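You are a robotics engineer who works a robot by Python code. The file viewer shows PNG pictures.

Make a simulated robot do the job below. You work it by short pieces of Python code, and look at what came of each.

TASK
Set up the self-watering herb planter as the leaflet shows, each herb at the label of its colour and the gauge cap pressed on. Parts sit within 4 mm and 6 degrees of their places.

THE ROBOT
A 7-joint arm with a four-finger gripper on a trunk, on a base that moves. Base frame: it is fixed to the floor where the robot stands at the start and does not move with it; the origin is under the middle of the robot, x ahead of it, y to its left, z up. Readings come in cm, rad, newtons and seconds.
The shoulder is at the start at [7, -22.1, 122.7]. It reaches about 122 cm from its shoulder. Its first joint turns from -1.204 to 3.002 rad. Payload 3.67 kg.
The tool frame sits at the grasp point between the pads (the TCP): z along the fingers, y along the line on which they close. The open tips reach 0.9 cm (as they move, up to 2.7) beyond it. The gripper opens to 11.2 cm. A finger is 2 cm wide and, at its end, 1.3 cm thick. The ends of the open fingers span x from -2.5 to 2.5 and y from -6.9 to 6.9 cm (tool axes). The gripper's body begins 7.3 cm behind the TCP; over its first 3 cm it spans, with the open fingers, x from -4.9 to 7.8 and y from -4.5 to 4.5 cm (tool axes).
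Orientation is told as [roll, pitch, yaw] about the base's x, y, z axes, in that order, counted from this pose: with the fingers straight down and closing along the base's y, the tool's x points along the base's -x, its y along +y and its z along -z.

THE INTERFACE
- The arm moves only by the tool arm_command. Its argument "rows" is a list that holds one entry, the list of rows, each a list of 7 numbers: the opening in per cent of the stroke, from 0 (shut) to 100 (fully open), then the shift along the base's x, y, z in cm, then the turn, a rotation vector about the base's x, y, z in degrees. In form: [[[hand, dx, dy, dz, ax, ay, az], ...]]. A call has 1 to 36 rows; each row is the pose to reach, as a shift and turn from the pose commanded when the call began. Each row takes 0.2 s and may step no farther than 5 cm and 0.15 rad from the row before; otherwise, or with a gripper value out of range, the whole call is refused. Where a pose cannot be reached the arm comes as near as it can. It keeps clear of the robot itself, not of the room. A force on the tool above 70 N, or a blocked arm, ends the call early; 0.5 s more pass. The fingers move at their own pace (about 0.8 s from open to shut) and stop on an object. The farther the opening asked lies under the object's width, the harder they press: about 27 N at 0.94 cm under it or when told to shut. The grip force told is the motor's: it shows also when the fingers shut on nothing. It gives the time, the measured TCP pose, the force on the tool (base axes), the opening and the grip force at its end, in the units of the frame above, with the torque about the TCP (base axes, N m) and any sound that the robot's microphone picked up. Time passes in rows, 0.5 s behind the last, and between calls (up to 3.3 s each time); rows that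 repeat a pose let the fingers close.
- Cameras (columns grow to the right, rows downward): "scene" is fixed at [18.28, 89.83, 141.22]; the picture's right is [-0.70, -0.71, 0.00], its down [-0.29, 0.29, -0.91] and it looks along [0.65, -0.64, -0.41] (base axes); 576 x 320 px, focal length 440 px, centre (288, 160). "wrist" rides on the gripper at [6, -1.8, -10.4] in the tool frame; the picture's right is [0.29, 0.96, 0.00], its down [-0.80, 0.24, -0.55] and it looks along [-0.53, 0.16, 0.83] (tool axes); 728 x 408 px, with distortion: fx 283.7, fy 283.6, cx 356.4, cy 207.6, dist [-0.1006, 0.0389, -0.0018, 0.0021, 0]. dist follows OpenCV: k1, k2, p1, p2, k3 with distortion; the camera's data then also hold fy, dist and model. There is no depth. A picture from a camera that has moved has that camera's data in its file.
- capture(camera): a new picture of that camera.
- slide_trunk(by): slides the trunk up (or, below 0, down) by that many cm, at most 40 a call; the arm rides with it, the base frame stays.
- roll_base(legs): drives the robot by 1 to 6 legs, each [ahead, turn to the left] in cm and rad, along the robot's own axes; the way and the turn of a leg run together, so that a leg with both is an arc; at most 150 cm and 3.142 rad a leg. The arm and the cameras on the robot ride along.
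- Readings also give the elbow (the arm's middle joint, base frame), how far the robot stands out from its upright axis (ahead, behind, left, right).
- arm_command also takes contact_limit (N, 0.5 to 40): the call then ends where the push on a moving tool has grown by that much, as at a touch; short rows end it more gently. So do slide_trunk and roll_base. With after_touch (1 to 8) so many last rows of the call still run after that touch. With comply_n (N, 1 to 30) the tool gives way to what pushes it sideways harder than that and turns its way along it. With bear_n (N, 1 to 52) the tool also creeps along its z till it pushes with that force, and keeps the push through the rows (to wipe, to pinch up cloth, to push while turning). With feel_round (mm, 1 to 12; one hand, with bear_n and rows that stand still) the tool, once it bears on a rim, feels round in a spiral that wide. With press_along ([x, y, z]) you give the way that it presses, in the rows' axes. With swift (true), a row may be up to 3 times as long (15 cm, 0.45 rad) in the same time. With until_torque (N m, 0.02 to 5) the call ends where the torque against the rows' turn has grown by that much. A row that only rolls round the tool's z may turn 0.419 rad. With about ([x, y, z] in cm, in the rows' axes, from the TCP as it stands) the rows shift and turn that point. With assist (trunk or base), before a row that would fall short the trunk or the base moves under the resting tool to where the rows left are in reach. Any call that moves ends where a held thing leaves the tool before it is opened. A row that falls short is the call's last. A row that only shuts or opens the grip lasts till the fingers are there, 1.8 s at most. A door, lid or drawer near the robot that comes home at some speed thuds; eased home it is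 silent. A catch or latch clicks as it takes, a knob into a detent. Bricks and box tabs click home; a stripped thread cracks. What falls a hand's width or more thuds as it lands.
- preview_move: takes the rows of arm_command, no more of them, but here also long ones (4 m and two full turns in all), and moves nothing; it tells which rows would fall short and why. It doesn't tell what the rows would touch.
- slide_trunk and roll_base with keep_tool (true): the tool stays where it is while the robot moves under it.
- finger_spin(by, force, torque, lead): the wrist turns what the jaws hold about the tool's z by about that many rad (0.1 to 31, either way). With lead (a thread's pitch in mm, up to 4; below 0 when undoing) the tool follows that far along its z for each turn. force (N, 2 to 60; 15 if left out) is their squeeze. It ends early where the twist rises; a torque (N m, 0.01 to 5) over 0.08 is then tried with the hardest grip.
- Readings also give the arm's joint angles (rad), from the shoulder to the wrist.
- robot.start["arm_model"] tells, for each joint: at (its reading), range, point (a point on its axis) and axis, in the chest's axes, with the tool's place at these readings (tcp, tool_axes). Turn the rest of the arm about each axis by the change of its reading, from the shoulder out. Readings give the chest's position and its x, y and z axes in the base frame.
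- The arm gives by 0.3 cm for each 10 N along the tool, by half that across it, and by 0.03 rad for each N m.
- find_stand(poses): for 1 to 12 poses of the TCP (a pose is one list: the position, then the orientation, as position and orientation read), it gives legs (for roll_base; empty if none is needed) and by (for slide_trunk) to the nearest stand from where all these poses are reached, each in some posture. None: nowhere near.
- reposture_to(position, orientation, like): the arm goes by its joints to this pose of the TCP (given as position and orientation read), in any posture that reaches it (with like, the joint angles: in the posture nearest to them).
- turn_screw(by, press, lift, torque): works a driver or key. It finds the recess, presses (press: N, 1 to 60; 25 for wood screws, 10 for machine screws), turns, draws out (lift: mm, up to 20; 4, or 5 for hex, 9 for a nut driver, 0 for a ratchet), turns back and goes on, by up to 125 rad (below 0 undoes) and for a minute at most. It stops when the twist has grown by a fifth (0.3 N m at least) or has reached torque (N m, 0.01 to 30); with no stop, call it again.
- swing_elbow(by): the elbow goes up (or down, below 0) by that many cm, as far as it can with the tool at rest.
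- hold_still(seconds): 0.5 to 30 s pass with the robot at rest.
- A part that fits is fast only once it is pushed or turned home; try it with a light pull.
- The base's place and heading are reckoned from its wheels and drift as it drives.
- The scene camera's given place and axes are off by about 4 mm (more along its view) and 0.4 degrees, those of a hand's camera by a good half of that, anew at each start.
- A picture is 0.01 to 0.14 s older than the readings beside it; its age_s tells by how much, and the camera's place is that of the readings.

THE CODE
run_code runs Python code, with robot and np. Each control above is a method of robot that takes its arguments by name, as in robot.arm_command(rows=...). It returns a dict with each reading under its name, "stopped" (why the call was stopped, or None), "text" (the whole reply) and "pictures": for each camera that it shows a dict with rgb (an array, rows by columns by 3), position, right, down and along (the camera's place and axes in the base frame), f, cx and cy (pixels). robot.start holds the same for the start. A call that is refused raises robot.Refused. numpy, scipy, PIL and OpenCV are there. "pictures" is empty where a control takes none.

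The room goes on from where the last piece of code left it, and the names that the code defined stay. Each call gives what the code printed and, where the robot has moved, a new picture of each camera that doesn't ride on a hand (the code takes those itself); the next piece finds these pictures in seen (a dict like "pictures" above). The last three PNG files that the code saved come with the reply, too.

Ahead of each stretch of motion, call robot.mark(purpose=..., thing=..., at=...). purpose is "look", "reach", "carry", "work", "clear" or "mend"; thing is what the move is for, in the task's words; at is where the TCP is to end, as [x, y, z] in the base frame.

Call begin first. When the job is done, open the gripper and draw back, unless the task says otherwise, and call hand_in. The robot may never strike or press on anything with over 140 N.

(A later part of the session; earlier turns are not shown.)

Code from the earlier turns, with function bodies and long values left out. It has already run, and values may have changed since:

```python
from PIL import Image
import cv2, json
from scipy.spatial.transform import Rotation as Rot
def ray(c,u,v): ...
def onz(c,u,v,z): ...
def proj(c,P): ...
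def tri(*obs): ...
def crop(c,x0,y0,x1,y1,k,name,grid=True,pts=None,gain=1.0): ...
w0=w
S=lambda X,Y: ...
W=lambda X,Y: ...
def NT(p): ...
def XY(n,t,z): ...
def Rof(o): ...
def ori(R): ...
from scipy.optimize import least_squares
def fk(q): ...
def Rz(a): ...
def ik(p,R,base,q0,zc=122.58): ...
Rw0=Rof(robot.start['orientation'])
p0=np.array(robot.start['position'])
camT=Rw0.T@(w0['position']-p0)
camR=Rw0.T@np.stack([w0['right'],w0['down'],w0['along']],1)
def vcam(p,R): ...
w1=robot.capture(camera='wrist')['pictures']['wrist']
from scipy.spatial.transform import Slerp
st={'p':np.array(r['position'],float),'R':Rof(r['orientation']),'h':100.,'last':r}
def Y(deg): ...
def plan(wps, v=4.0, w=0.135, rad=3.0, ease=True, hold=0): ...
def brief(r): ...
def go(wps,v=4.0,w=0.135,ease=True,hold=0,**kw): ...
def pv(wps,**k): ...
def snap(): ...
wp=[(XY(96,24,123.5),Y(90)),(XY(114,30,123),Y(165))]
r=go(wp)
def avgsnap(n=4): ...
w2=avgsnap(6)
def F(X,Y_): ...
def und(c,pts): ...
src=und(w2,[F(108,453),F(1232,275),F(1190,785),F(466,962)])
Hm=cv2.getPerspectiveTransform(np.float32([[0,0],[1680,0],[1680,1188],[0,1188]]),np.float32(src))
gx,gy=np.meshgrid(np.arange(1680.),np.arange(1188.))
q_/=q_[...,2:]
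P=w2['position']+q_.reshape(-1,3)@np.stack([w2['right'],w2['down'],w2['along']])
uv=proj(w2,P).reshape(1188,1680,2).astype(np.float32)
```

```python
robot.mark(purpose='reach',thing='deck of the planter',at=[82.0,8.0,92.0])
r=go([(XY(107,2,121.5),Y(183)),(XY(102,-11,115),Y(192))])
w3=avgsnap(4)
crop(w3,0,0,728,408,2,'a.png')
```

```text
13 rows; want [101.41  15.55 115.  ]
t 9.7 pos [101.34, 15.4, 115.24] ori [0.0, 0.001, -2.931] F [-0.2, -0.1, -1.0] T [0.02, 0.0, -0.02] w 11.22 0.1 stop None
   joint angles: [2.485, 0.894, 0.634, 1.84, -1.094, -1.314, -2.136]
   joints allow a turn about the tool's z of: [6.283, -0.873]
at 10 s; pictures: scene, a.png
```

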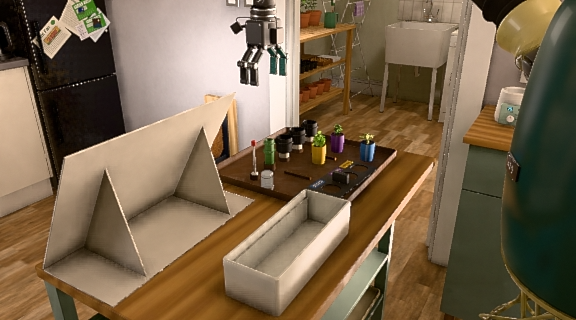

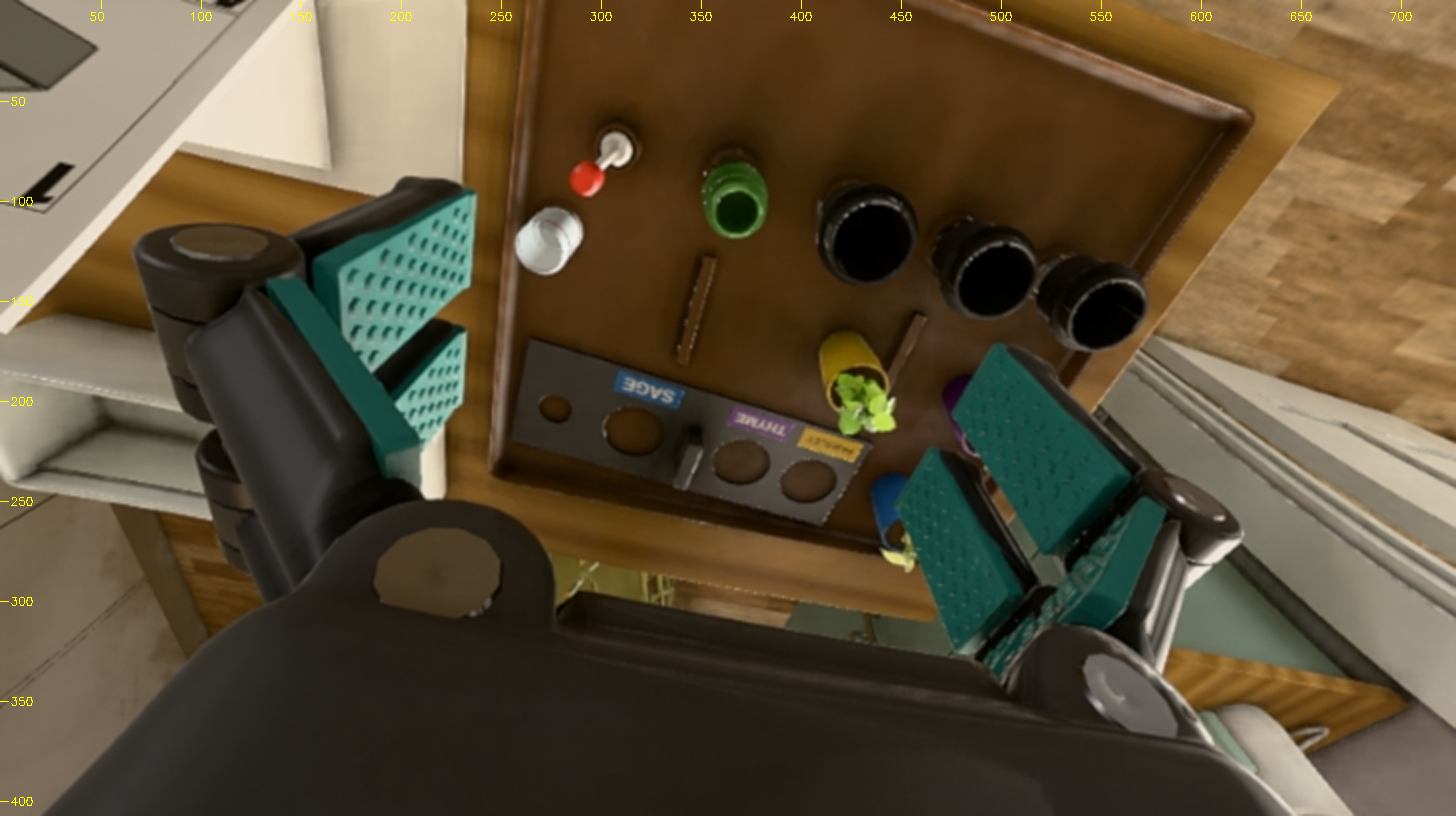

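```python
crop(w3,245,155,445,275,7,'a.png',gain=1.4)
crop(w3,245,50,405,150,8,'b.png',gain=1.3)
crop(w1,0,0,220,130,6,'c.png',gain=1.3)
```

```text
at 10 s; pictures: a.png, b.png, c.png
```

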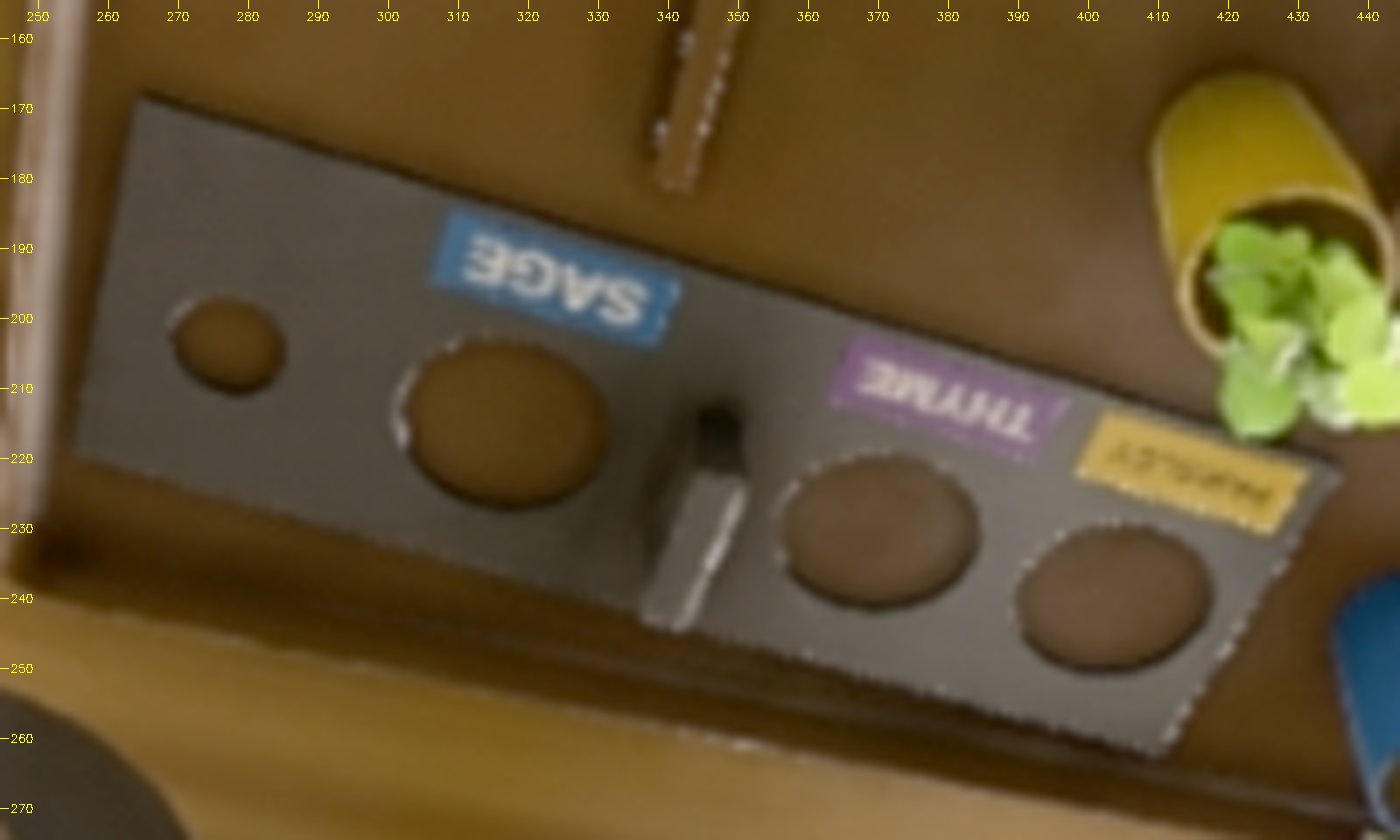

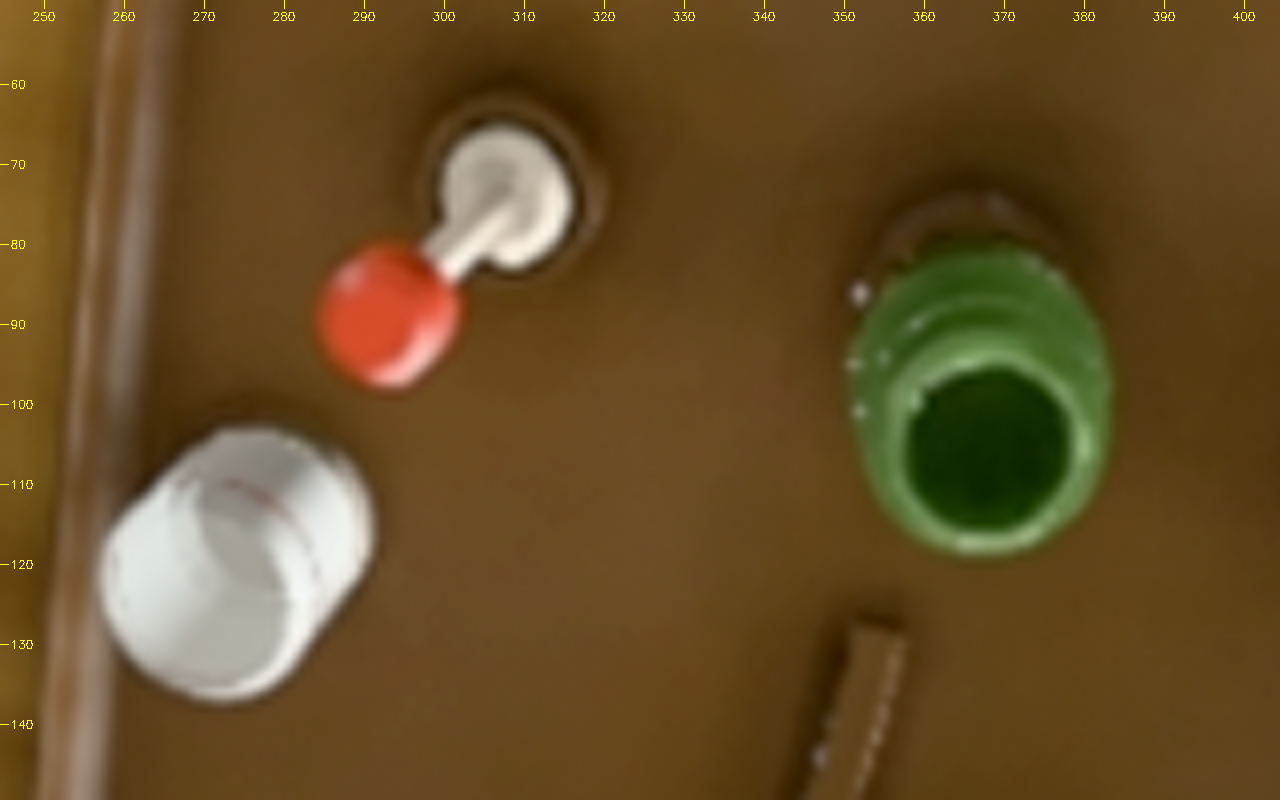

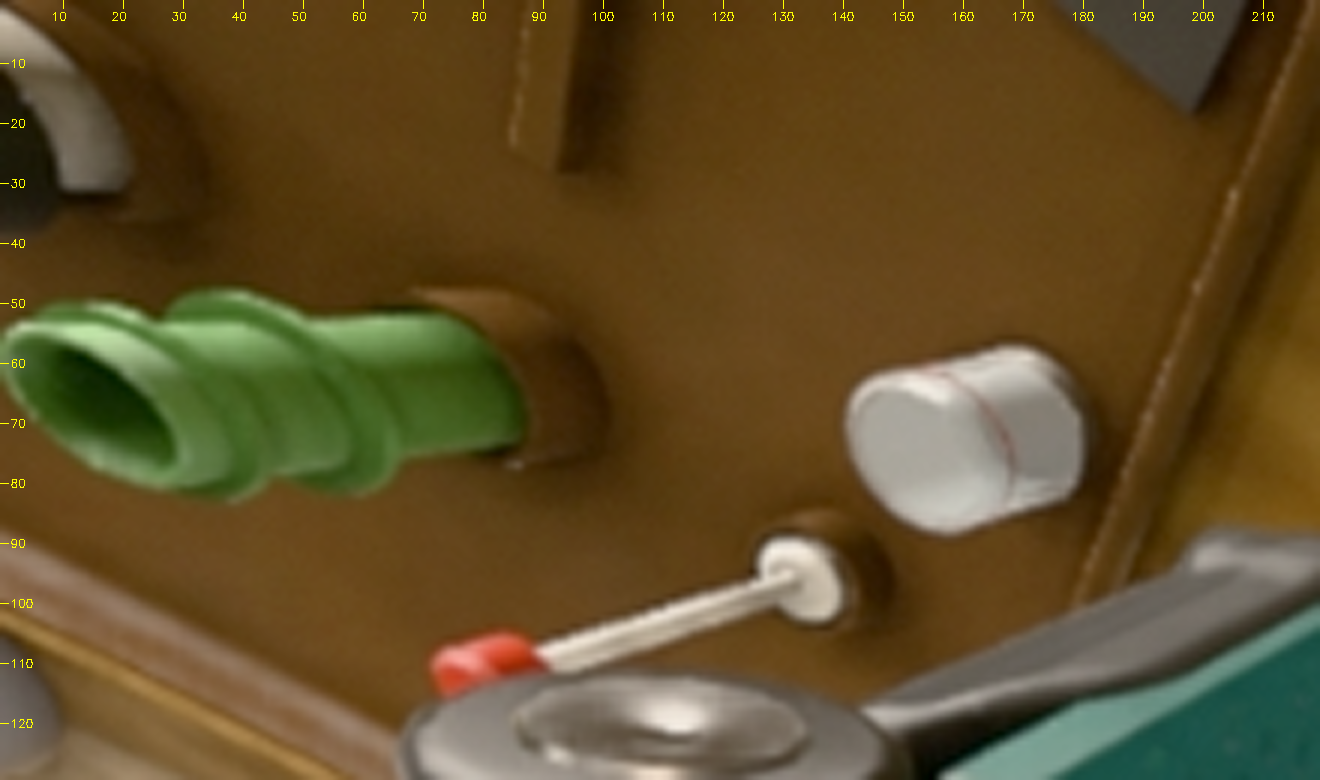

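```python
def C(c,x0,y0,k): return lambda X,Y_:(c,x0+(X+.5)/k-.5,y0+(Y_+.5)/k-.5)
A3=C(w3,245,155,7);B3=C(w3,245,50,8);C1=C(w1,0,0,6);B2=C(w2,560,30,6)
def T_(name,*o):
    p,e=tri(*o);print(name,p,NT(p),e);return p
T_('deck +t+n',A3(138,95),C1(1195,115))
T_('deck -t+n',A3(1343,470),B2(920,828))
T_('parsley hole',A3(1113,597),W(629,412))
T_('tube top',B3(986,447),C1(93,405),B2(878,457))
T_('float base',B3(506,197),C1(800,578))
T_('float top',B3(380,325),B2(566,563))
T_('cap top',B3(197,600),C1(925,455))
T_('rib end',B3(878,630),C1(535,155))
for z in (88.6,89.1):
  cs=[onz(*A3(*p),z) for p in[(138,95),(1343,470),(1163,757),(73,455)]]
  print([NT(c) for c in cs],[round(np.linalg.norm(cs[i]-cs[i-1]),2) for i in range(4)])
  print('holes',[NT(onz(*A3(*p),z)) for p in[(228,345),(505,423),(879,530),(1113,597)]])
print('handle',[NT(onz(*A3(*p),91.6)) for p in[(700,472),(748,482),(692,630),(643,620)]],NT(onz(*A3(718,415),89)))
print(tri(A3(724,477),W(745,462))[0],tri(A3(667,625),W(751,406))[0])
```

```text
deck +t+n [85.15 21.77 88.6 ] [87.9 -0.8 88.6] [0.15, 0.15]
deck -t+n [89.52 -5.61 89.24] [ 85.1 -28.4  89.2] [0.06, 0.06]
parsley hole [83.63 -2.66 88.95] [ 80.1 -24.   89. ] [0.57, 0.57]
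tube top [101.49  14.34  97.48] [101.8 -12.2  97.5] [0.07, 0.31, 0.26]
float base [99.88 21.19 89.75] [102.   -5.2  89.8] [0.14, 0.14]
float top [99.88 21.05 99.61] [101.9  -5.3  99.6] [0.05, 0.05]
cap top [93.25 22.79 92.67] [96.  -1.9 92.7] [0.15, 0.15]
rib end [96.53 13.18 88.99] [ 96.7 -12.   89. ] [0.14, 0.14]
[array([87.8, -0.9, 88.6]), array([ 84.7, -28.7,  88.6]), array([ 75.1, -27.8,  88.6]), array([78.1, -0. , 88.6])] [np.float64(9.71), np.float64(27.97), np.float64(9.73), np.float64(27.99)]
holes [array([82.1, -3.3, 88.6]), array([81.4, -9.7, 88.6]), array([ 80.5, -18.7,  88.6]), array([ 79.9, -24.8,  88.6])]
[array([88.1, -1. , 89.1]), array([ 85.1, -28.5,  89.1]), array([ 75.5, -27.6,  89.1]), array([78.5, -0.2, 89.1])] [np.float64(9.58), np.float64(27.59), np.float64(9.6), np.float64(27.61)]
holes [array([82.4, -3.4, 89.1]), array([81.8, -9.7, 89.1]), array([ 80.9, -18.6,  89.1]), array([ 80.2, -24.6,  89.1])]
handle [array([ 83.4, -13.9,  91.6]), array([ 83.3, -14.9,  91.6]), array([ 79. , -14.7,  91.6]), array([ 79. , -13.6,  91.6])] [ 83.1 -14.3  89. ]
[83.98  7.95 91.51] [78.94  6.82 90.58]
at 10 s; pictures: none, as the robot has not moved
```

```python
robot.mark(purpose='reach',thing='deck of the planter',at=list(np.round(XY(81.4,-14.3,91.8),1)))
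r=go([(XY(86,-13.6,107),Y(189.5),55),(XY(81.4,-14.3,100),Y(188.6),40)])
w4=avgsnap(4)
crop(w4,0,0,728,408,2,'a.png',gain=1.3)
```

```text
9 rows; want [ 82.34   7.07 100.  ]
t 12.4 pos [82.33, 6.96, 99.99] ori [-0.002, -0.001, -2.99] F [0.2, 0.2, 0.1] T [0.0, 0.01, 0.04] w 4.45 0.0 stop None
   joint angles: [2.56, 1.133, 0.422, 2.381, -1.452, -1.173, -1.705]
   joints allow a turn about the tool's z of: [6.283, -1.222]
at 12 s; pictures: scene, a.png
```

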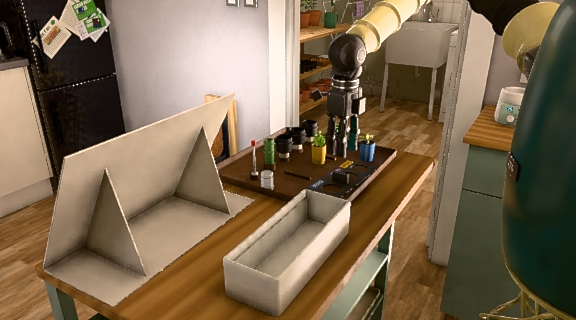

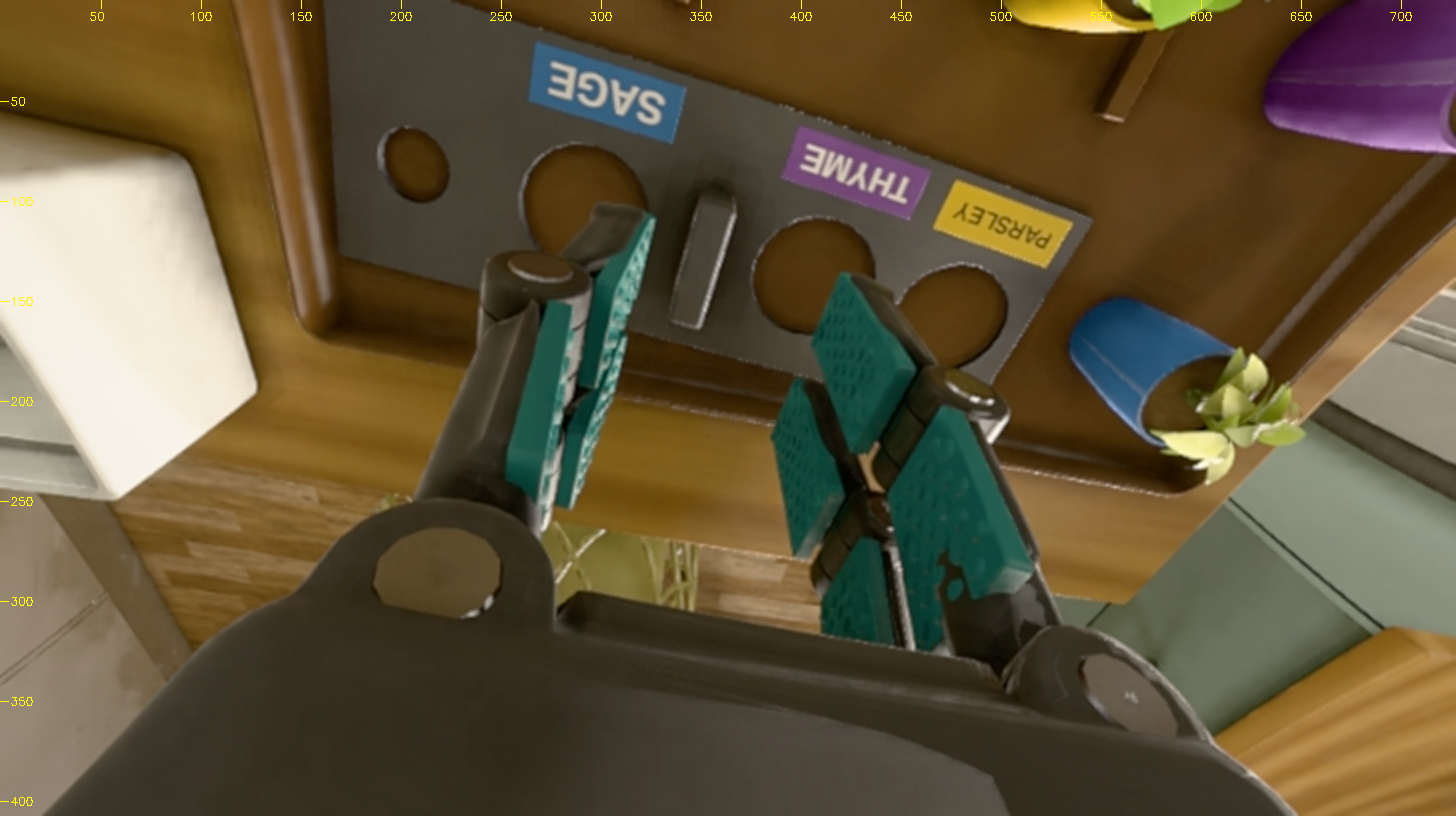

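```python
crop(w4,155,0,385,180,6,'a.png',gain=1.4)
crop(w4,360,40,560,240,6,'b.png',gain=1.4)
crop(w1,240,0,540,170,5,'c.png')
```

```text
at 12 s; pictures: a.png, b.png, c.png
```

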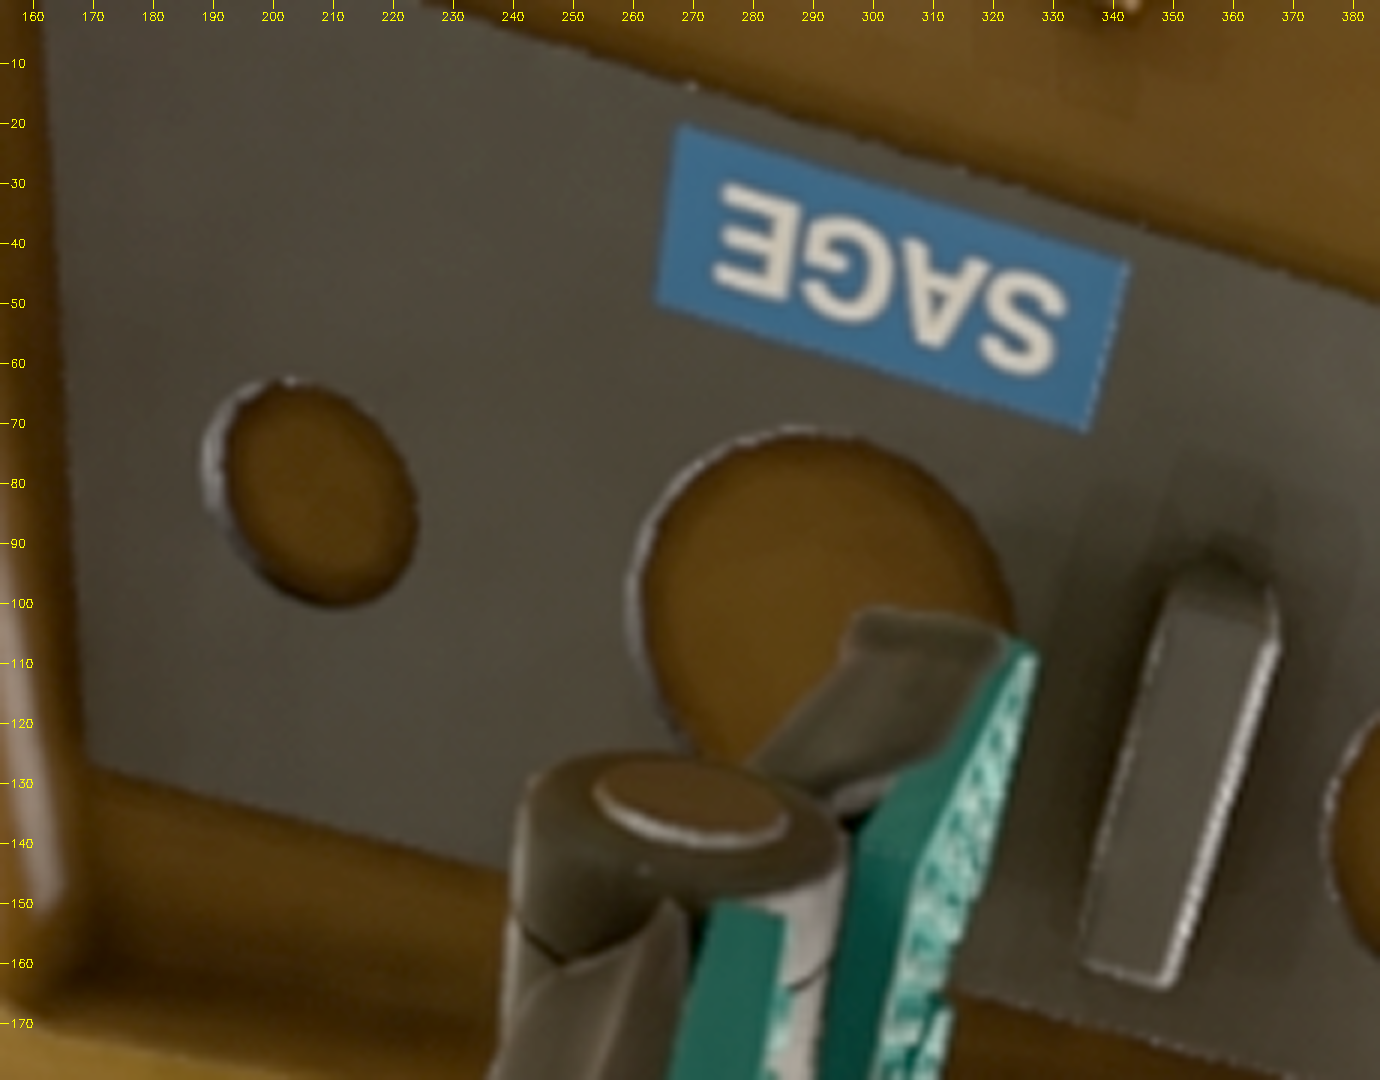

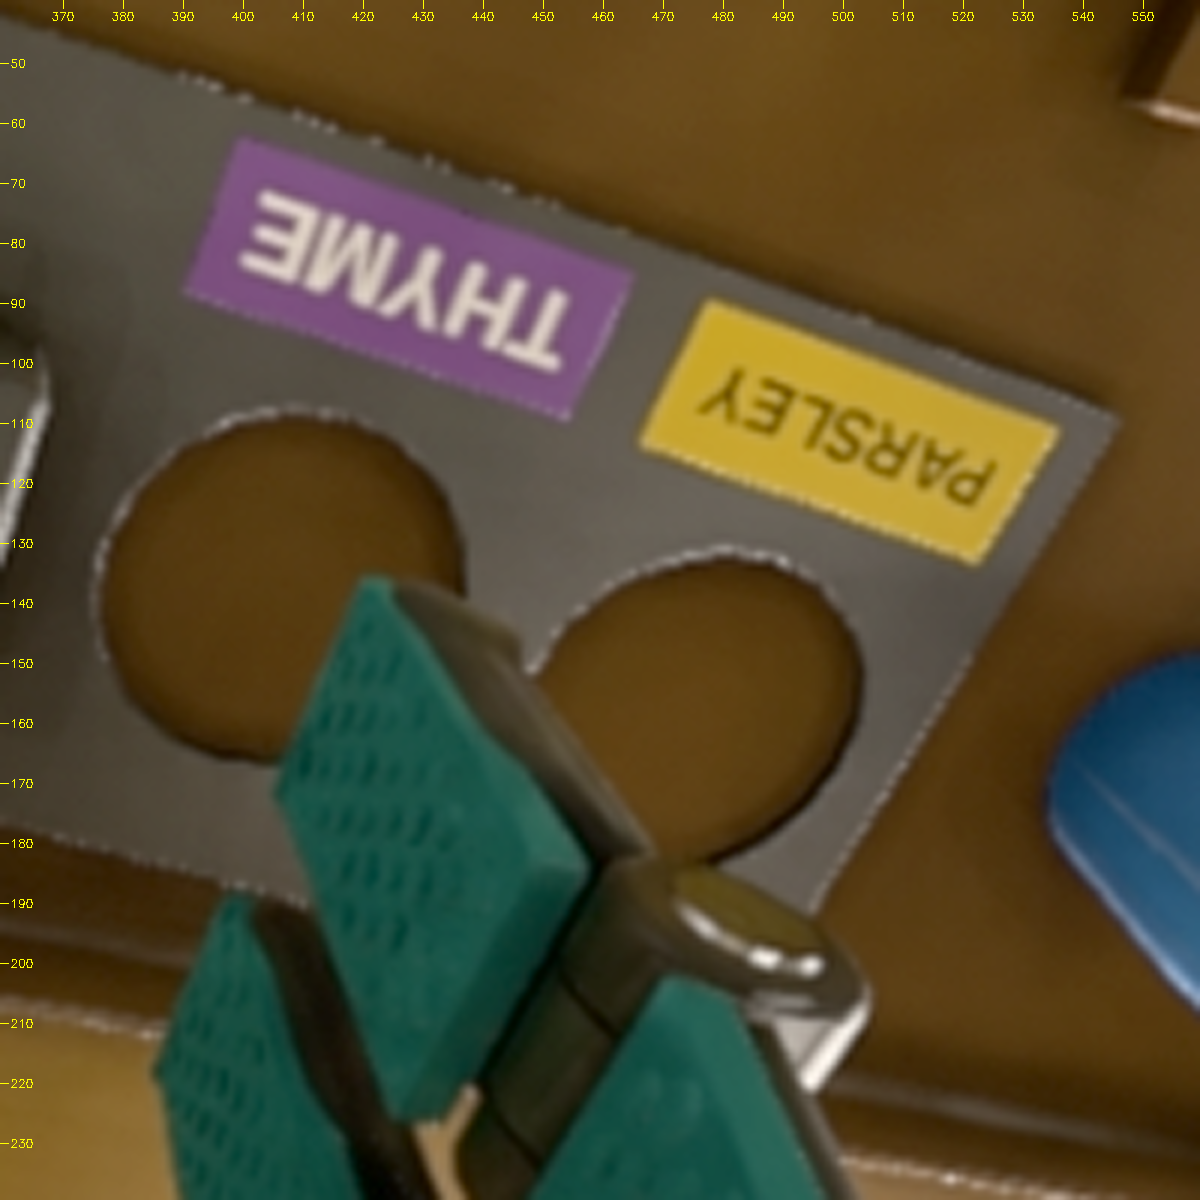

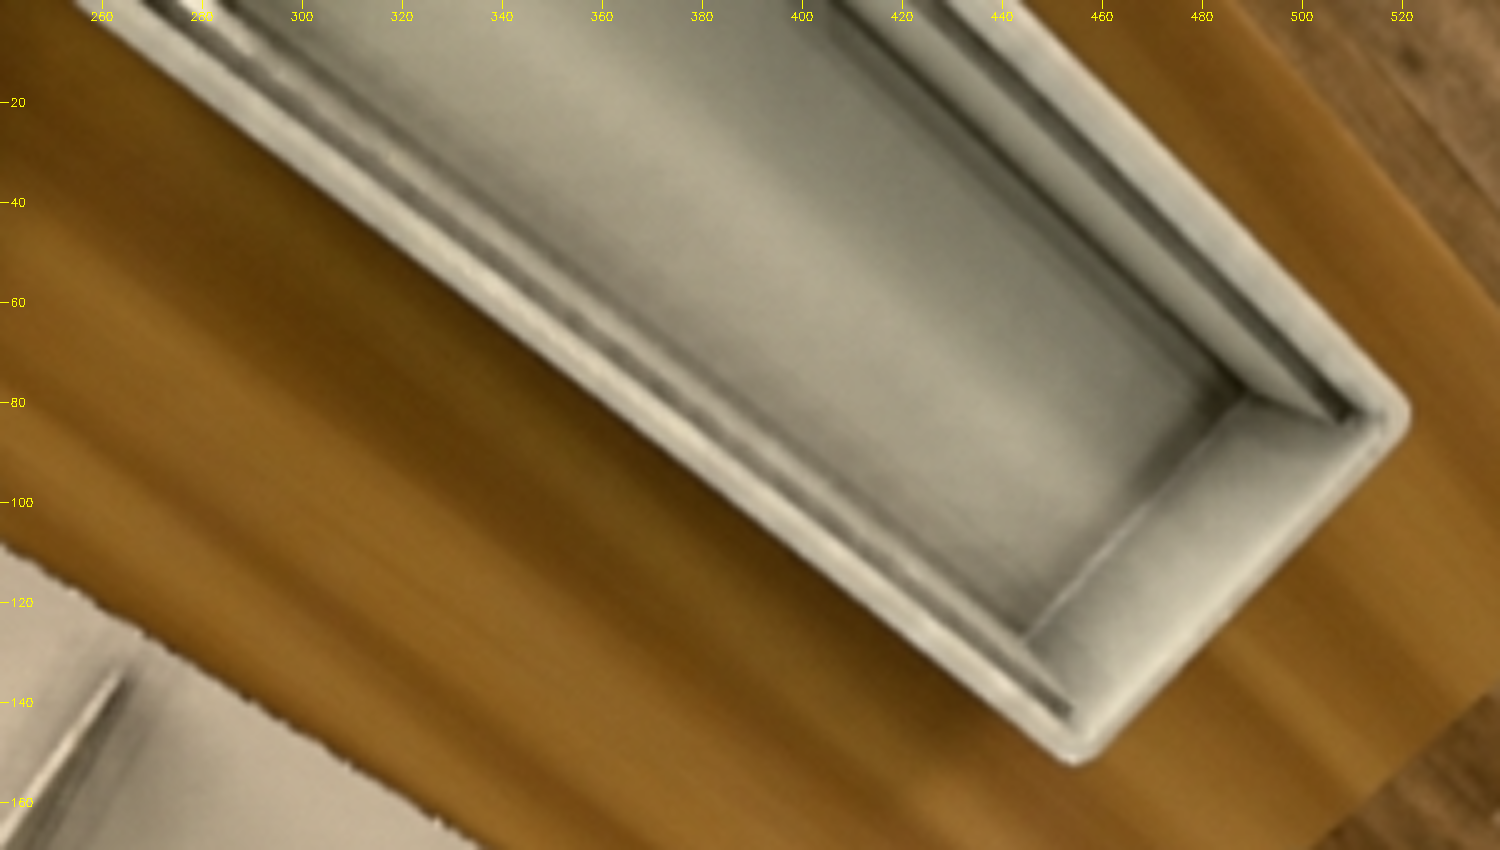

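```python
crop(w0,285,170,465,255,8,'a.png',gain=1.4)
crop(w3,135,80,255,250,7,'b.png',gain=1.4)
crop(w3,435,160,585,340,7,'c.png',gain=1.4)
```

```text
at 12 s; pictures: a.png, b.png, c.png
```

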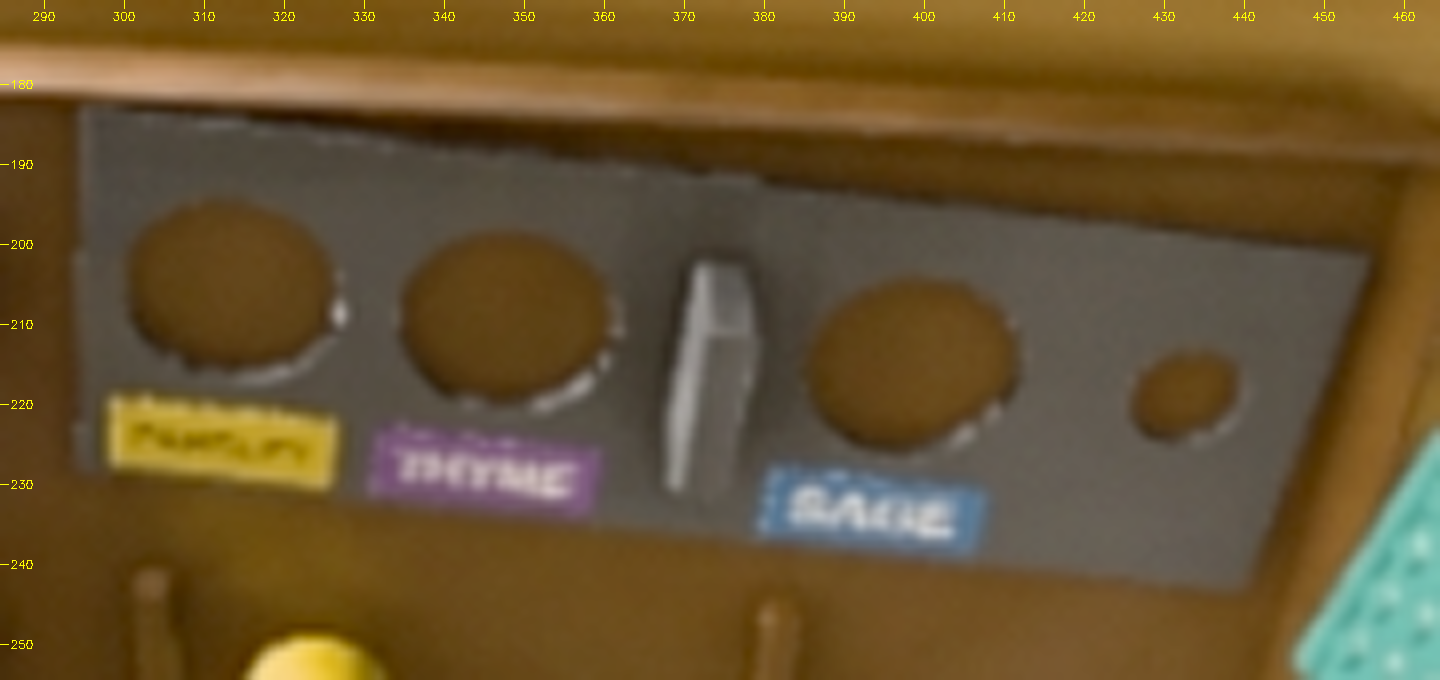

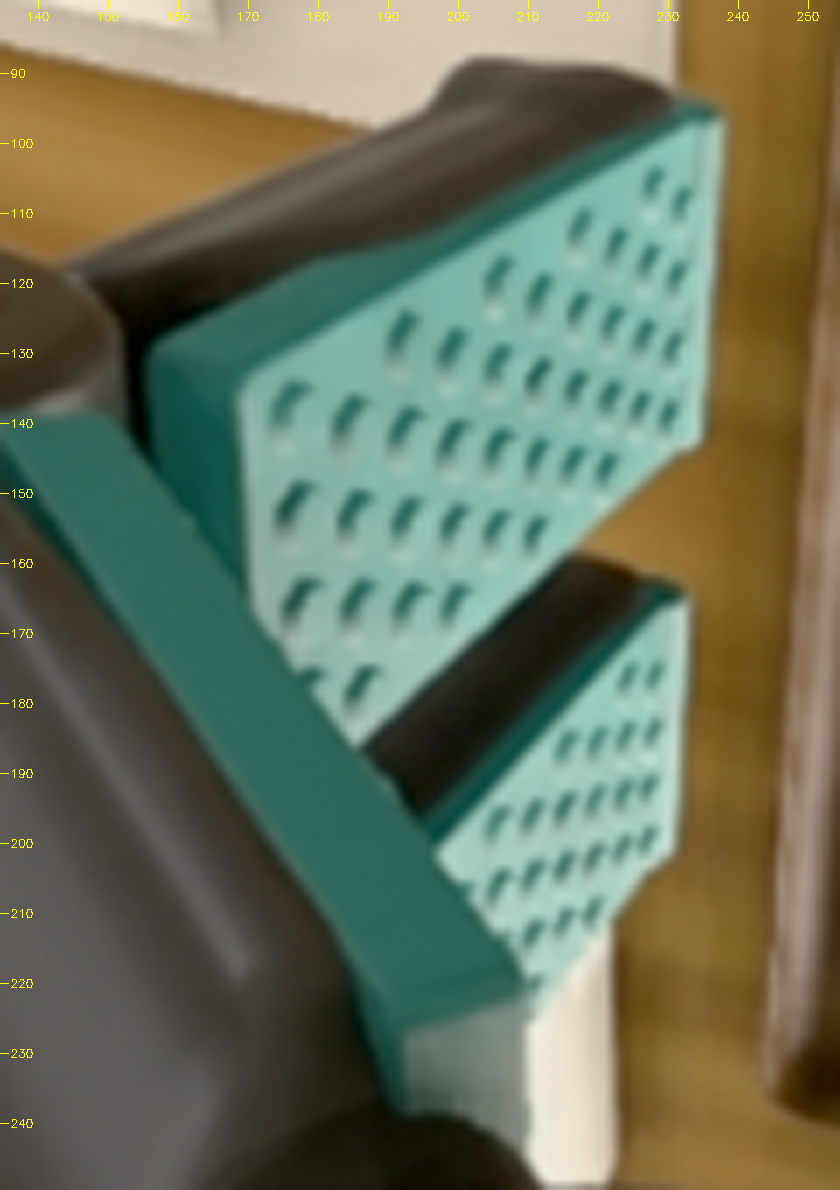

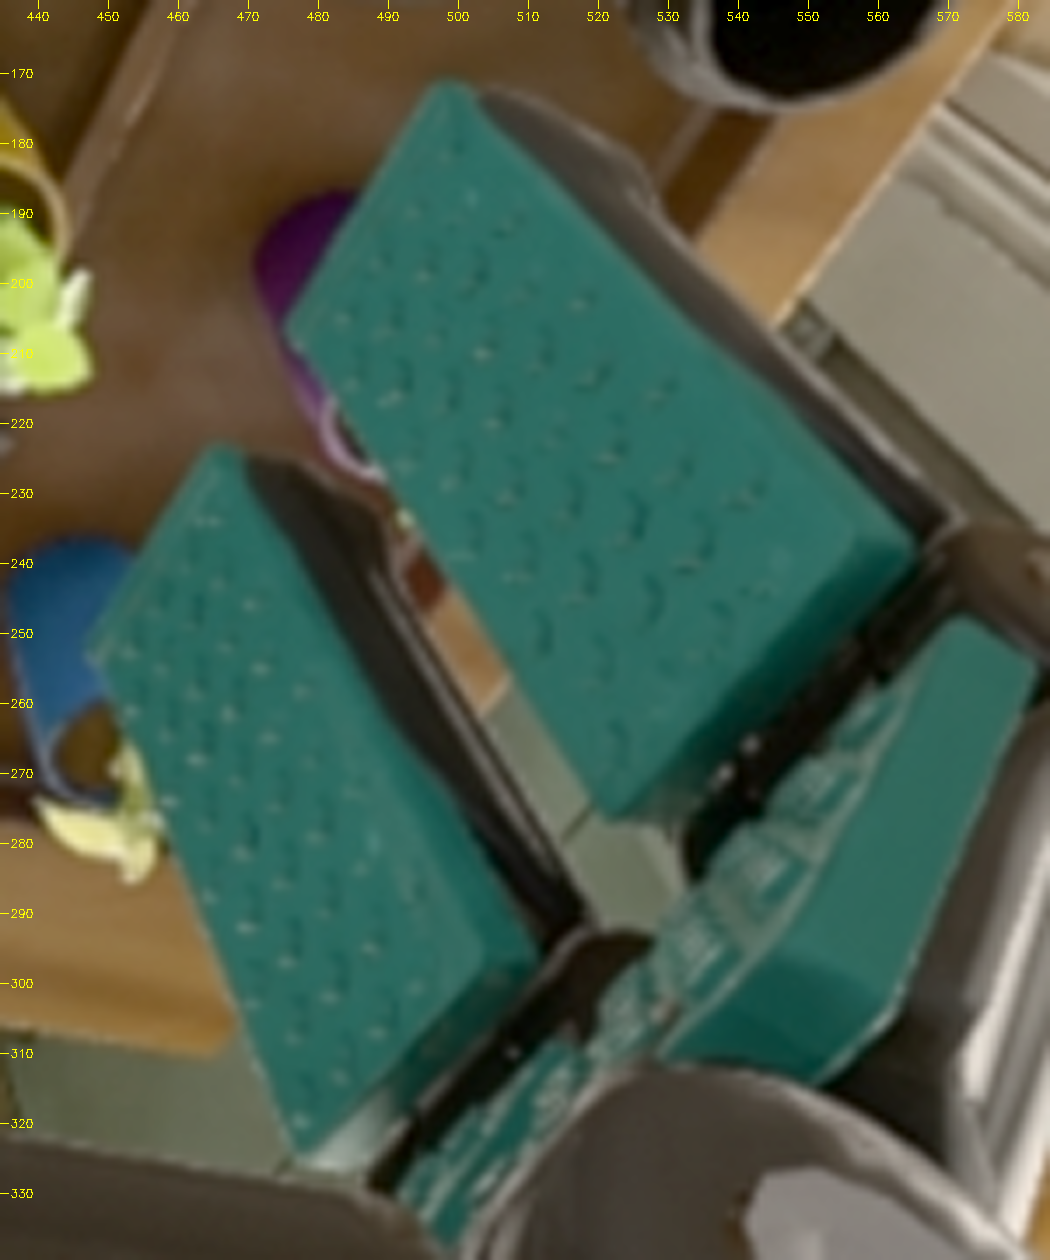

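```python
A4=C(w4,155,0,6);B4=C(w4,360,40,6);C1b=C(w1,240,0,5);A0=C(w0,285,170,8);FL=C(w3,135,80,7);FR=C(w3,435,160,7)
OB={
'sg1':[A4(679,123),A3(452,207),A0(975,557)],'sg2':[A4(1131,264),A3(684,279),A0(756,537)],'sg3':[A4(1088,432),A3(662,349),A0(770,465)],'sg4':[A4(655,303),A3(431,281),A0(990,487)],
'th1':[B4(242,135),A3(856,335),A0(592,521)],'th2':[B4(635,273),A3(1066,399),A0(368,497)],'th3':[B4(568,421),A3(1035,464)],'th4':[B4(183,292),A3(831,403)],
'pa1':[B4(706,298),A3(1105,410),A0(333,492),B2(880,845)],'pa2':[B4(1062,429),A3(1309,471),A0(107,468),B2(672,880)],'pa3':[B4(978,567),A3(1275,536),A0(108,394),B2(664,919)],'pa4':[B4(638,446),A3(1074,475),A0(340,417),B2(848,900)],
'd++':[A3(138,95),C1(1195,115),A0(1247,592)],'d+-':[A3(1343,470),B4(1122,421),A0(73,474)],'d--':[A3(1163,757),A0(80,105)],'d-+':[A3(73,455),A4(82,763),A0(1372,255)],
'gh':[A3(228,345),A4(310,492),A0(1186,398)],
'tube':[B3(986,447),C1(93,405),B2(878,457)],'fb':[B3(506,197),C1(800,578)],'ft':[B3(380,325),B2(566,563)],
}
# in the leaflet picture the parsley label is seen from +t: test its corner order
for k in ('pa1','pa2','pa3','pa4'):
    p,_=tri(*OB[k][:2]);u=proj(w2,p)[0];print(k,(u-[560,30]+.5)*6)
```

```text
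pa1 [679.06 859.29]
pa2 [876.78 836.55]
pa3 [837.88 893.01]
pa4 [649.12 912.69]
at 12 s; pictures: none, as the robot has not moved
```

```python
OB['pa1'][3]=B2(692,863);OB['pa2'][3]=B2(884,842);OB['pa3'][3]=B2(848,898);OB['pa4'][3]=B2(664,919)
w0['tp']=p0;w0['tR']=Rw0;w1['tp']=np.array([74.28,40.31,119.62]);w1['tR']=Rof([0,0.001,0.589])
def toolpose(c):
    M=np.stack([c['right'],c['down'],c['along']],1);R=M@np.linalg.inv(camR);U,_,V=np.linalg.svd(R);R=U@V
    return c['position']-R@camT,R
for c in (w1,w2,w3,w4):
    p,R=toolpose(c);print(p-c['tp'],np.degrees(Rot.from_matrix(R@c['tR'].T).as_rotvec()))
U,_,V=np.linalg.svd(camR);camR=U@V
FO=[('o',FL(722,112),1,-1,0),('o',FL(703,445),1,-1,1),('o',FL(689,594),-1,-1,1),('o',FL(677,853),-1,-1,0),
    ('o',FR(438,79),1,1,0),('o',FR(283,332),1,1,1),('o',FR(213,443),-1,1,1),('o',FR(85,655),-1,1,0),
    ('h',A4(1040,655),1,-1,0),('h',B4(365,576),1,1,0),('h',B4(273,790),1,1,1),('h',B4(227,895),-1,1,1),('h',B4(153,1075),-1,1,0)]
def mk(c,m,d=np.zeros(6)):
    p,R=toolpose(c);p=p+d[:3];R=Rot.from_rotvec(d[3:]).as_matrix()@R
    M=R@Rot.from_rotvec(m[3:]).as_matrix()@camR;o=dict(c);o.update(position=p+R@(camT+m[:3]),right=M[:,0],down=M[:,1],along=M[:,2],raw=c);return o
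def ba(OB,views,show=True):
    keys=list(OB);P0=np.array([tri(*OB[k])[0] for k in keys]);nv=len(views);idx={id(c):i for i,c in enumerate(views)}
    def f(x):
        m=x[:6];g=x[6:12];D=x[12:12+6*nv].reshape(nv,6);P=x[12+6*nv:].reshape(-1,3)
        cs=[mk(c,m,D[i]) for i,c in enumerate(views)];e=[]
        for k,p in zip(keys,P):
            for c,u,v in OB[k]: e+=list((proj(cs[idx[id(c)]],p)[0]-[u,v])/.5)
        ct=mk(vcam(np.zeros(3),np.eye(3)),m)
        for s_,(c,u,v),sx,sy,inn in FO:
            e+=list((proj(ct,[sx*g[inn],sy*(g[2] if s_=='o' else g[3]),g[4] if s_=='o' else g[5]])[0]-[u,v])/.7)
        e+=list(m[:3]/.25)+list(m[3:]/.0044)+list((g-[2.5,.5,5.62,2.24,.9,2.4])/[.05,.1,.06,.06,.1,.4])
        for i,c in enumerate(views):
            e+=list(D[i]/([1,1,.15,.002,.002,.015] if c is w0 else [.05,.05,.05,.0015,.0015,.0015]))
        return np.array(e)
    x0=np.r_[np.zeros(6),2.5,.5,5.6,2.23,.9,2.4,np.zeros(6*nv),P0.ravel()]
    r=least_squares(f,x0,loss='soft_l1',f_scale=2.);x=r.x
    cov=np.linalg.inv(r.jac.T@r.jac);print('rms',np.sqrt(np.mean(r.fun**2)),'m',x[:3],np.degrees(x[3:6]),'sd',np.sqrt(np.diag(cov))[:3],np.degrees(np.sqrt(np.diag(cov))[3:6]),'g',x[6:12])
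    D=x[12:12+6*nv].reshape(nv,6);print(np.c_[D[:,:3],np.degrees(D[:,3:])])
    P=dict(zip(keys,x[12+6*nv:].reshape(-1,3)))
    if show:
        i=0
        for k in keys: n=2*len(OB[k]);print(k,P[k],NT(P[k]),np.round(r.fun[i:i+n]*.5,1));i+=n
        print(np.round(r.fun[i:i+2*len(FO)]*.7,1))
    return x[:6],D,P
MM,DD,PP=ba(OB,[w0,w1,w2,w3,w4])
```

```text
[ 0.21 -0.08 -0.03] [-0.05 -0.16  0.05]
[ 0.07  0.23 -0.09] [ 0.04  0.12 -0.12]
[ 0.02  0.19 -0.19] [-0.04  0.06 -0.12]
[0.07 0.14 0.09] [ 0.06  0.1  -0.05]
rms 0.5099720182547898 m [-0.09 -0.19  0.12] [ 0.12 -0.06  0.22] sd [0.06 0.03 0.11] [0.08 0.11 0.08] g [2.49 0.51 5.59 2.23 0.87 2.6 ]
[[ 0.22 -0.03 -0.07 -0.    0.04 -0.36]
 [ 0.01  0.02  0.    0.02 -0.02  0.03]
 [ 0.01 -0.   -0.   -0.02 -0.03  0.06]
 [-0.03  0.02  0.02  0.04  0.05 -0.05]
 [ 0.   -0.03 -0.01 -0.02 -0.   -0.01]]
sg1 [85.85 15.22 89.18] [86.9 -7.3 89.2] [-0.2 -0.2  0.2  0.4 -0.4 -0.5]
sg2 [86.62 10.23 89.27] [ 86.3 -12.3  89.3] [ 0.2 -0.2 -0.1  0.4  0.3 -0.4]
sg3 [84.79  9.95 89.11] [ 84.5 -12.2  89.1] [ 0.4  0.2 -0.7 -0.3  0.3  0.2]
sg4 [84.02 14.96 89.1 ] [85.  -7.1 89.1] [-0.   0.2  0.  -0.3  0.   0.2]
th1 [87.22  6.35 89.37] [ 85.9 -16.3  89.4] [-0.2 -0.2  0.2  0.3 -0.3 -0.1]
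th2 [87.96  1.43 89.29] [ 85.4 -21.2  89.3] [ 0.1 -0.1  0.3  0.2  0.6 -0.3]
th3 [86.18  1.16 89.35] [ 83.6 -21.   89.4] [ 0.  0. -0. -0.]
th4 [85.45  6.1  89.41] [ 84.2 -16.   89.4] [ 0.2  0.  -0.6 -0.1]
pa1 [88.11  0.51 89.29] [ 85.3 -22.1  89.3] [-0.1 -0.2  0.2  0.2 -0.1 -0.1  0.   0.2]
pa2 [88.89 -4.55 89.2 ] [ 84.7 -27.2  89.2] [-0.4 -0.1  0.1  0.1  0.2 -0.4  0.8 -0.1]
pa3 [87.02 -4.91 89.16] [ 82.8 -27.1  89.2] [ 0.   0.3 -0.3 -0.4 -0.2  0.3 -0.  -0.2]
pa4 [86.29  0.16 89.28] [ 83.4 -22.   89.3] [-0.1  0.2  0.   0.  -0.6  1.1 -0.6 -0.3]
d++ [85.21 21.95 89.17] [88.  -0.7 89.2] [-0.1  0.1  0.1  0.1 -0.3  0. ]
d+- [89.31 -5.21 89.21] [ 85.  -28.   89.2] [ 0.2 -0.1  0.1  0.1  0.5 -0.2]
d-- [79.86 -6.7  89.22] [ 75.5 -27.   89.2] [-0.3 -0.1 -0.2  0.1]
d-+ [75.79 20.46 89.21] [78.5  0.3 89.2] [-0.4 -0.   0.2  0.   0.1  0.2]
gh [80.39 18.23 89.14] [82.4 -3.  89.1] [ 0.2 -0.1 -0.   0.1  0.2  0.1]
tube [101.34  14.55  97.57] [101.7 -12.   97.6] [ 0.3 -0.1 -0.   0.2 -0.1  0.3]
fb [99.73 21.31 90.32] [101.9  -5.   90.3] [-0. -0. -0. -0.]
ft [99.7  21.33 99.41] [101.8  -5.   99.4] [-0.1  0.1  0.  -0.2]
[ 0.6 -0.1 -0.3 -0.1  0.2 -0.  -0.3 -0.1  0.3  0.3  0.2  0.1 -0.1  0.6  0.  -1.  -0.3 -0.9  0.   0.1 -0.3  0.8  0.   0.1 -0.5 -0.2]
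at 12 s; pictures: none, as the robot has not moved
```

```python
camT=np.array([6,-1.8,-10.4]);al=np.array([-6,1.8,9.4]);al/=np.linalg.norm(al);rt=np.array([1.8,6,0]);rt/=np.linalg.norm(rt);camR=np.stack([rt,np.cross(al,rt),al],1);print(camR.T)
for c in (w0,w1,w2,w3,w4):
    p,R=toolpose(c);print(p,p-c['tp'],np.degrees(ori(R)))
OB['h1']=[A4(1160,618),A3(700,473)];OB['h3']=[A4(1168,990),A3(690,632),A0(697,337)];OB['h4']=[A4(1080,965),A3(642,620),A0(756,337)]
MM,DD,PP=ba(OB,[w0,w1,w2,w3,w4])
def cal(c): return mk(c,MM)
k4=cal(w4)
def oz(o,z): return onz(cal(o[0]),o[1],o[2],z)
zt=91.75
print([oz(A4(*p),zt) for p in[(1160,618),(1281,648),(1168,990),(1080,965)]])
dc=np.mean([PP[k] for k in('d++','d+-','d--','d-+')],0);dv=PP['d++']-PP['d+-']+PP['d-+']-PP['d--'];print(dc,np.degrees(np.arctan2(-dv[0],dv[1])),np.linalg.norm(dv)/2,np.linalg.norm(PP['d++']-PP['d-+']+PP['d+-']-PP['d--'])/2)
print(st['p'])
```

```text
[[ 0.29  0.96  0.  ]
 [-0.8   0.24 -0.55]
 [-0.53  0.16  0.83]]
[ 61.41  -1.05 119.59] [-0.04  0.1  -0.09] [0.01 0.   0.  ]
[ 74.4   40.29 119.5 ] [ 0.12 -0.02 -0.12] [-0.06  0.01 33.91]
[102.48  58.2  122.9 ] [ 0.08  0.12 -0.18] [ -0.06  -0.41 164.95]
[101.42  15.5  114.96] [ 0.08  0.1  -0.28] [   0.09    0.05 -167.94]
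[82.46  7.01 99.99] [ 0.13  0.05 -0.  ] [  -0.12   -0.08 -171.24]
rms 0.5353796447607289 m [-0.03 -0.06  0.17] [ 0.23 -0.09  0.19] sd [0.05 0.03 0.11] [0.08 0.11 0.08] g [2.5  0.51 5.6  2.23 0.86 2.59]
[[ 0.24 -0.09 -0.05 -0.02  0.03 -0.47]
 [ 0.02  0.01  0.01  0.   -0.03  0.03]
 [ 0.01 -0.01  0.01 -0.06 -0.02  0.06]
 [-0.03  0.03  0.02  0.04  0.04 -0.06]
 [-0.   -0.03 -0.03  0.01  0.01  0.01]]
sg1 [85.89 15.16 89.07] [86.9 -7.4 89.1] [-0.3 -0.2  0.3  0.3 -0.5 -0.5]
sg2 [86.66 10.17 89.17] [ 86.4 -12.4  89.2] [ 0.1 -0.2  0.   0.4  0.2 -0.3]
sg3 [84.83  9.88 89.01] [ 84.5 -12.2  89. ] [ 0.3  0.2 -0.6 -0.3  0.1  0.3]
sg4 [84.05 14.9  88.99] [85.1 -7.2 89. ] [-0.1  0.2  0.1 -0.3 -0.1  0.2]
th1 [87.27  6.28 89.27] [ 86.  -16.3  89.3] [-0.3 -0.2  0.3  0.3 -0.4 -0.1]
th2 [88.02  1.36 89.19] [ 85.4 -21.3  89.2] [ 0.  -0.1  0.4  0.2  0.5 -0.2]
th3 [86.24  1.1  89.27] [ 83.6 -21.1  89.3] [-0. -0.  0.  0.]
th4 [85.5   6.03 89.32] [ 84.2 -16.1  89.3] [ 0.2  0.  -0.5 -0.1]
pa1 [88.17  0.44 89.18] [ 85.3 -22.2  89.2] [-0.2 -0.2  0.3  0.2 -0.2 -0.1  0.   0.2]
pa2 [88.95 -4.62 89.08] [ 84.8 -27.3  89.1] [-0.4 -0.1  0.2  0.1  0.2 -0.4  0.8 -0.1]
pa3 [87.08 -4.98 89.04] [ 82.9 -27.2  89. ] [-0.   0.3 -0.2 -0.4 -0.2  0.3  0.  -0.1]
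pa4 [86.35  0.09 89.17] [ 83.5 -22.1  89.2] [-0.1  0.2  0.1  0.  -0.7  1.1 -0.5 -0.2]
d++ [85.22 21.92 89.06] [88.  -0.7 89.1] [-0.1  0.1 -0.   0.1 -0.2 -0.1]
d+- [89.37 -5.27 89.1 ] [ 85.  -28.   89.1] [ 0.2 -0.1  0.1  0.1  0.5 -0.2]
d-- [79.9  -6.76 89.1 ] [ 75.5 -27.   89.1] [-0.3 -0.1 -0.3  0.1]
d-+ [75.8  20.41 89.12] [78.5  0.3 89.1] [-0.3 -0.   0.2  0.   0.1  0.2]
gh [80.41 18.18 89.05] [82.4 -3.1 89. ] [ 0.3 -0.1 -0.1  0.1  0.2  0.1]
tube [101.4   14.5   97.49] [101.7 -12.   97.5] [ 0.2 -0.1 -0.1  0.1 -0.1  0.3]
fb [99.78 21.28 90.21] [101.9  -5.   90.2] [-0. -0. -0. -0.]
ft [99.76 21.28 99.34] [101.9  -5.   99.3] [-0.1  0.1  0.  -0.2]
h1 [83.84  8.43 91.5 ] [ 83.2 -13.4  91.5] [ 0.3 -0.  -1.1  0. ]
h3 [80.04  6.58 91.8 ] [ 79.1 -14.2  91.8] [ 0.4 -0.1 -0.3  0.2  0.7 -0.1]
h4 [79.83  7.65 91.71] [ 79.1 -13.1  91.7] [ 0.   0.1 -0.2 -0.1 -0.1  0.1]
[ 0.6 -0.  -0.3 -0.1  0.3 -0.  -0.1 -0.2  0.3  0.3  0.3  0.1 -0.   0.7  0.  -0.9 -0.3 -0.9 -0.   0.  -0.4  0.8  0.   0.2 -0.5 -0.2]
[array([83.89,  8.49, 91.75]), array([84.15,  7.2 , 91.75]), array([80.  ,  6.62, 91.75]), array([79.85,  7.69, 91.75])]
[82.57  7.57 89.09] 8.633476651530561 27.497236355944384 9.563194271989515
[ 82.34   7.07 100.  ]
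at 12 s; pictures: none, as the robot has not moved
```

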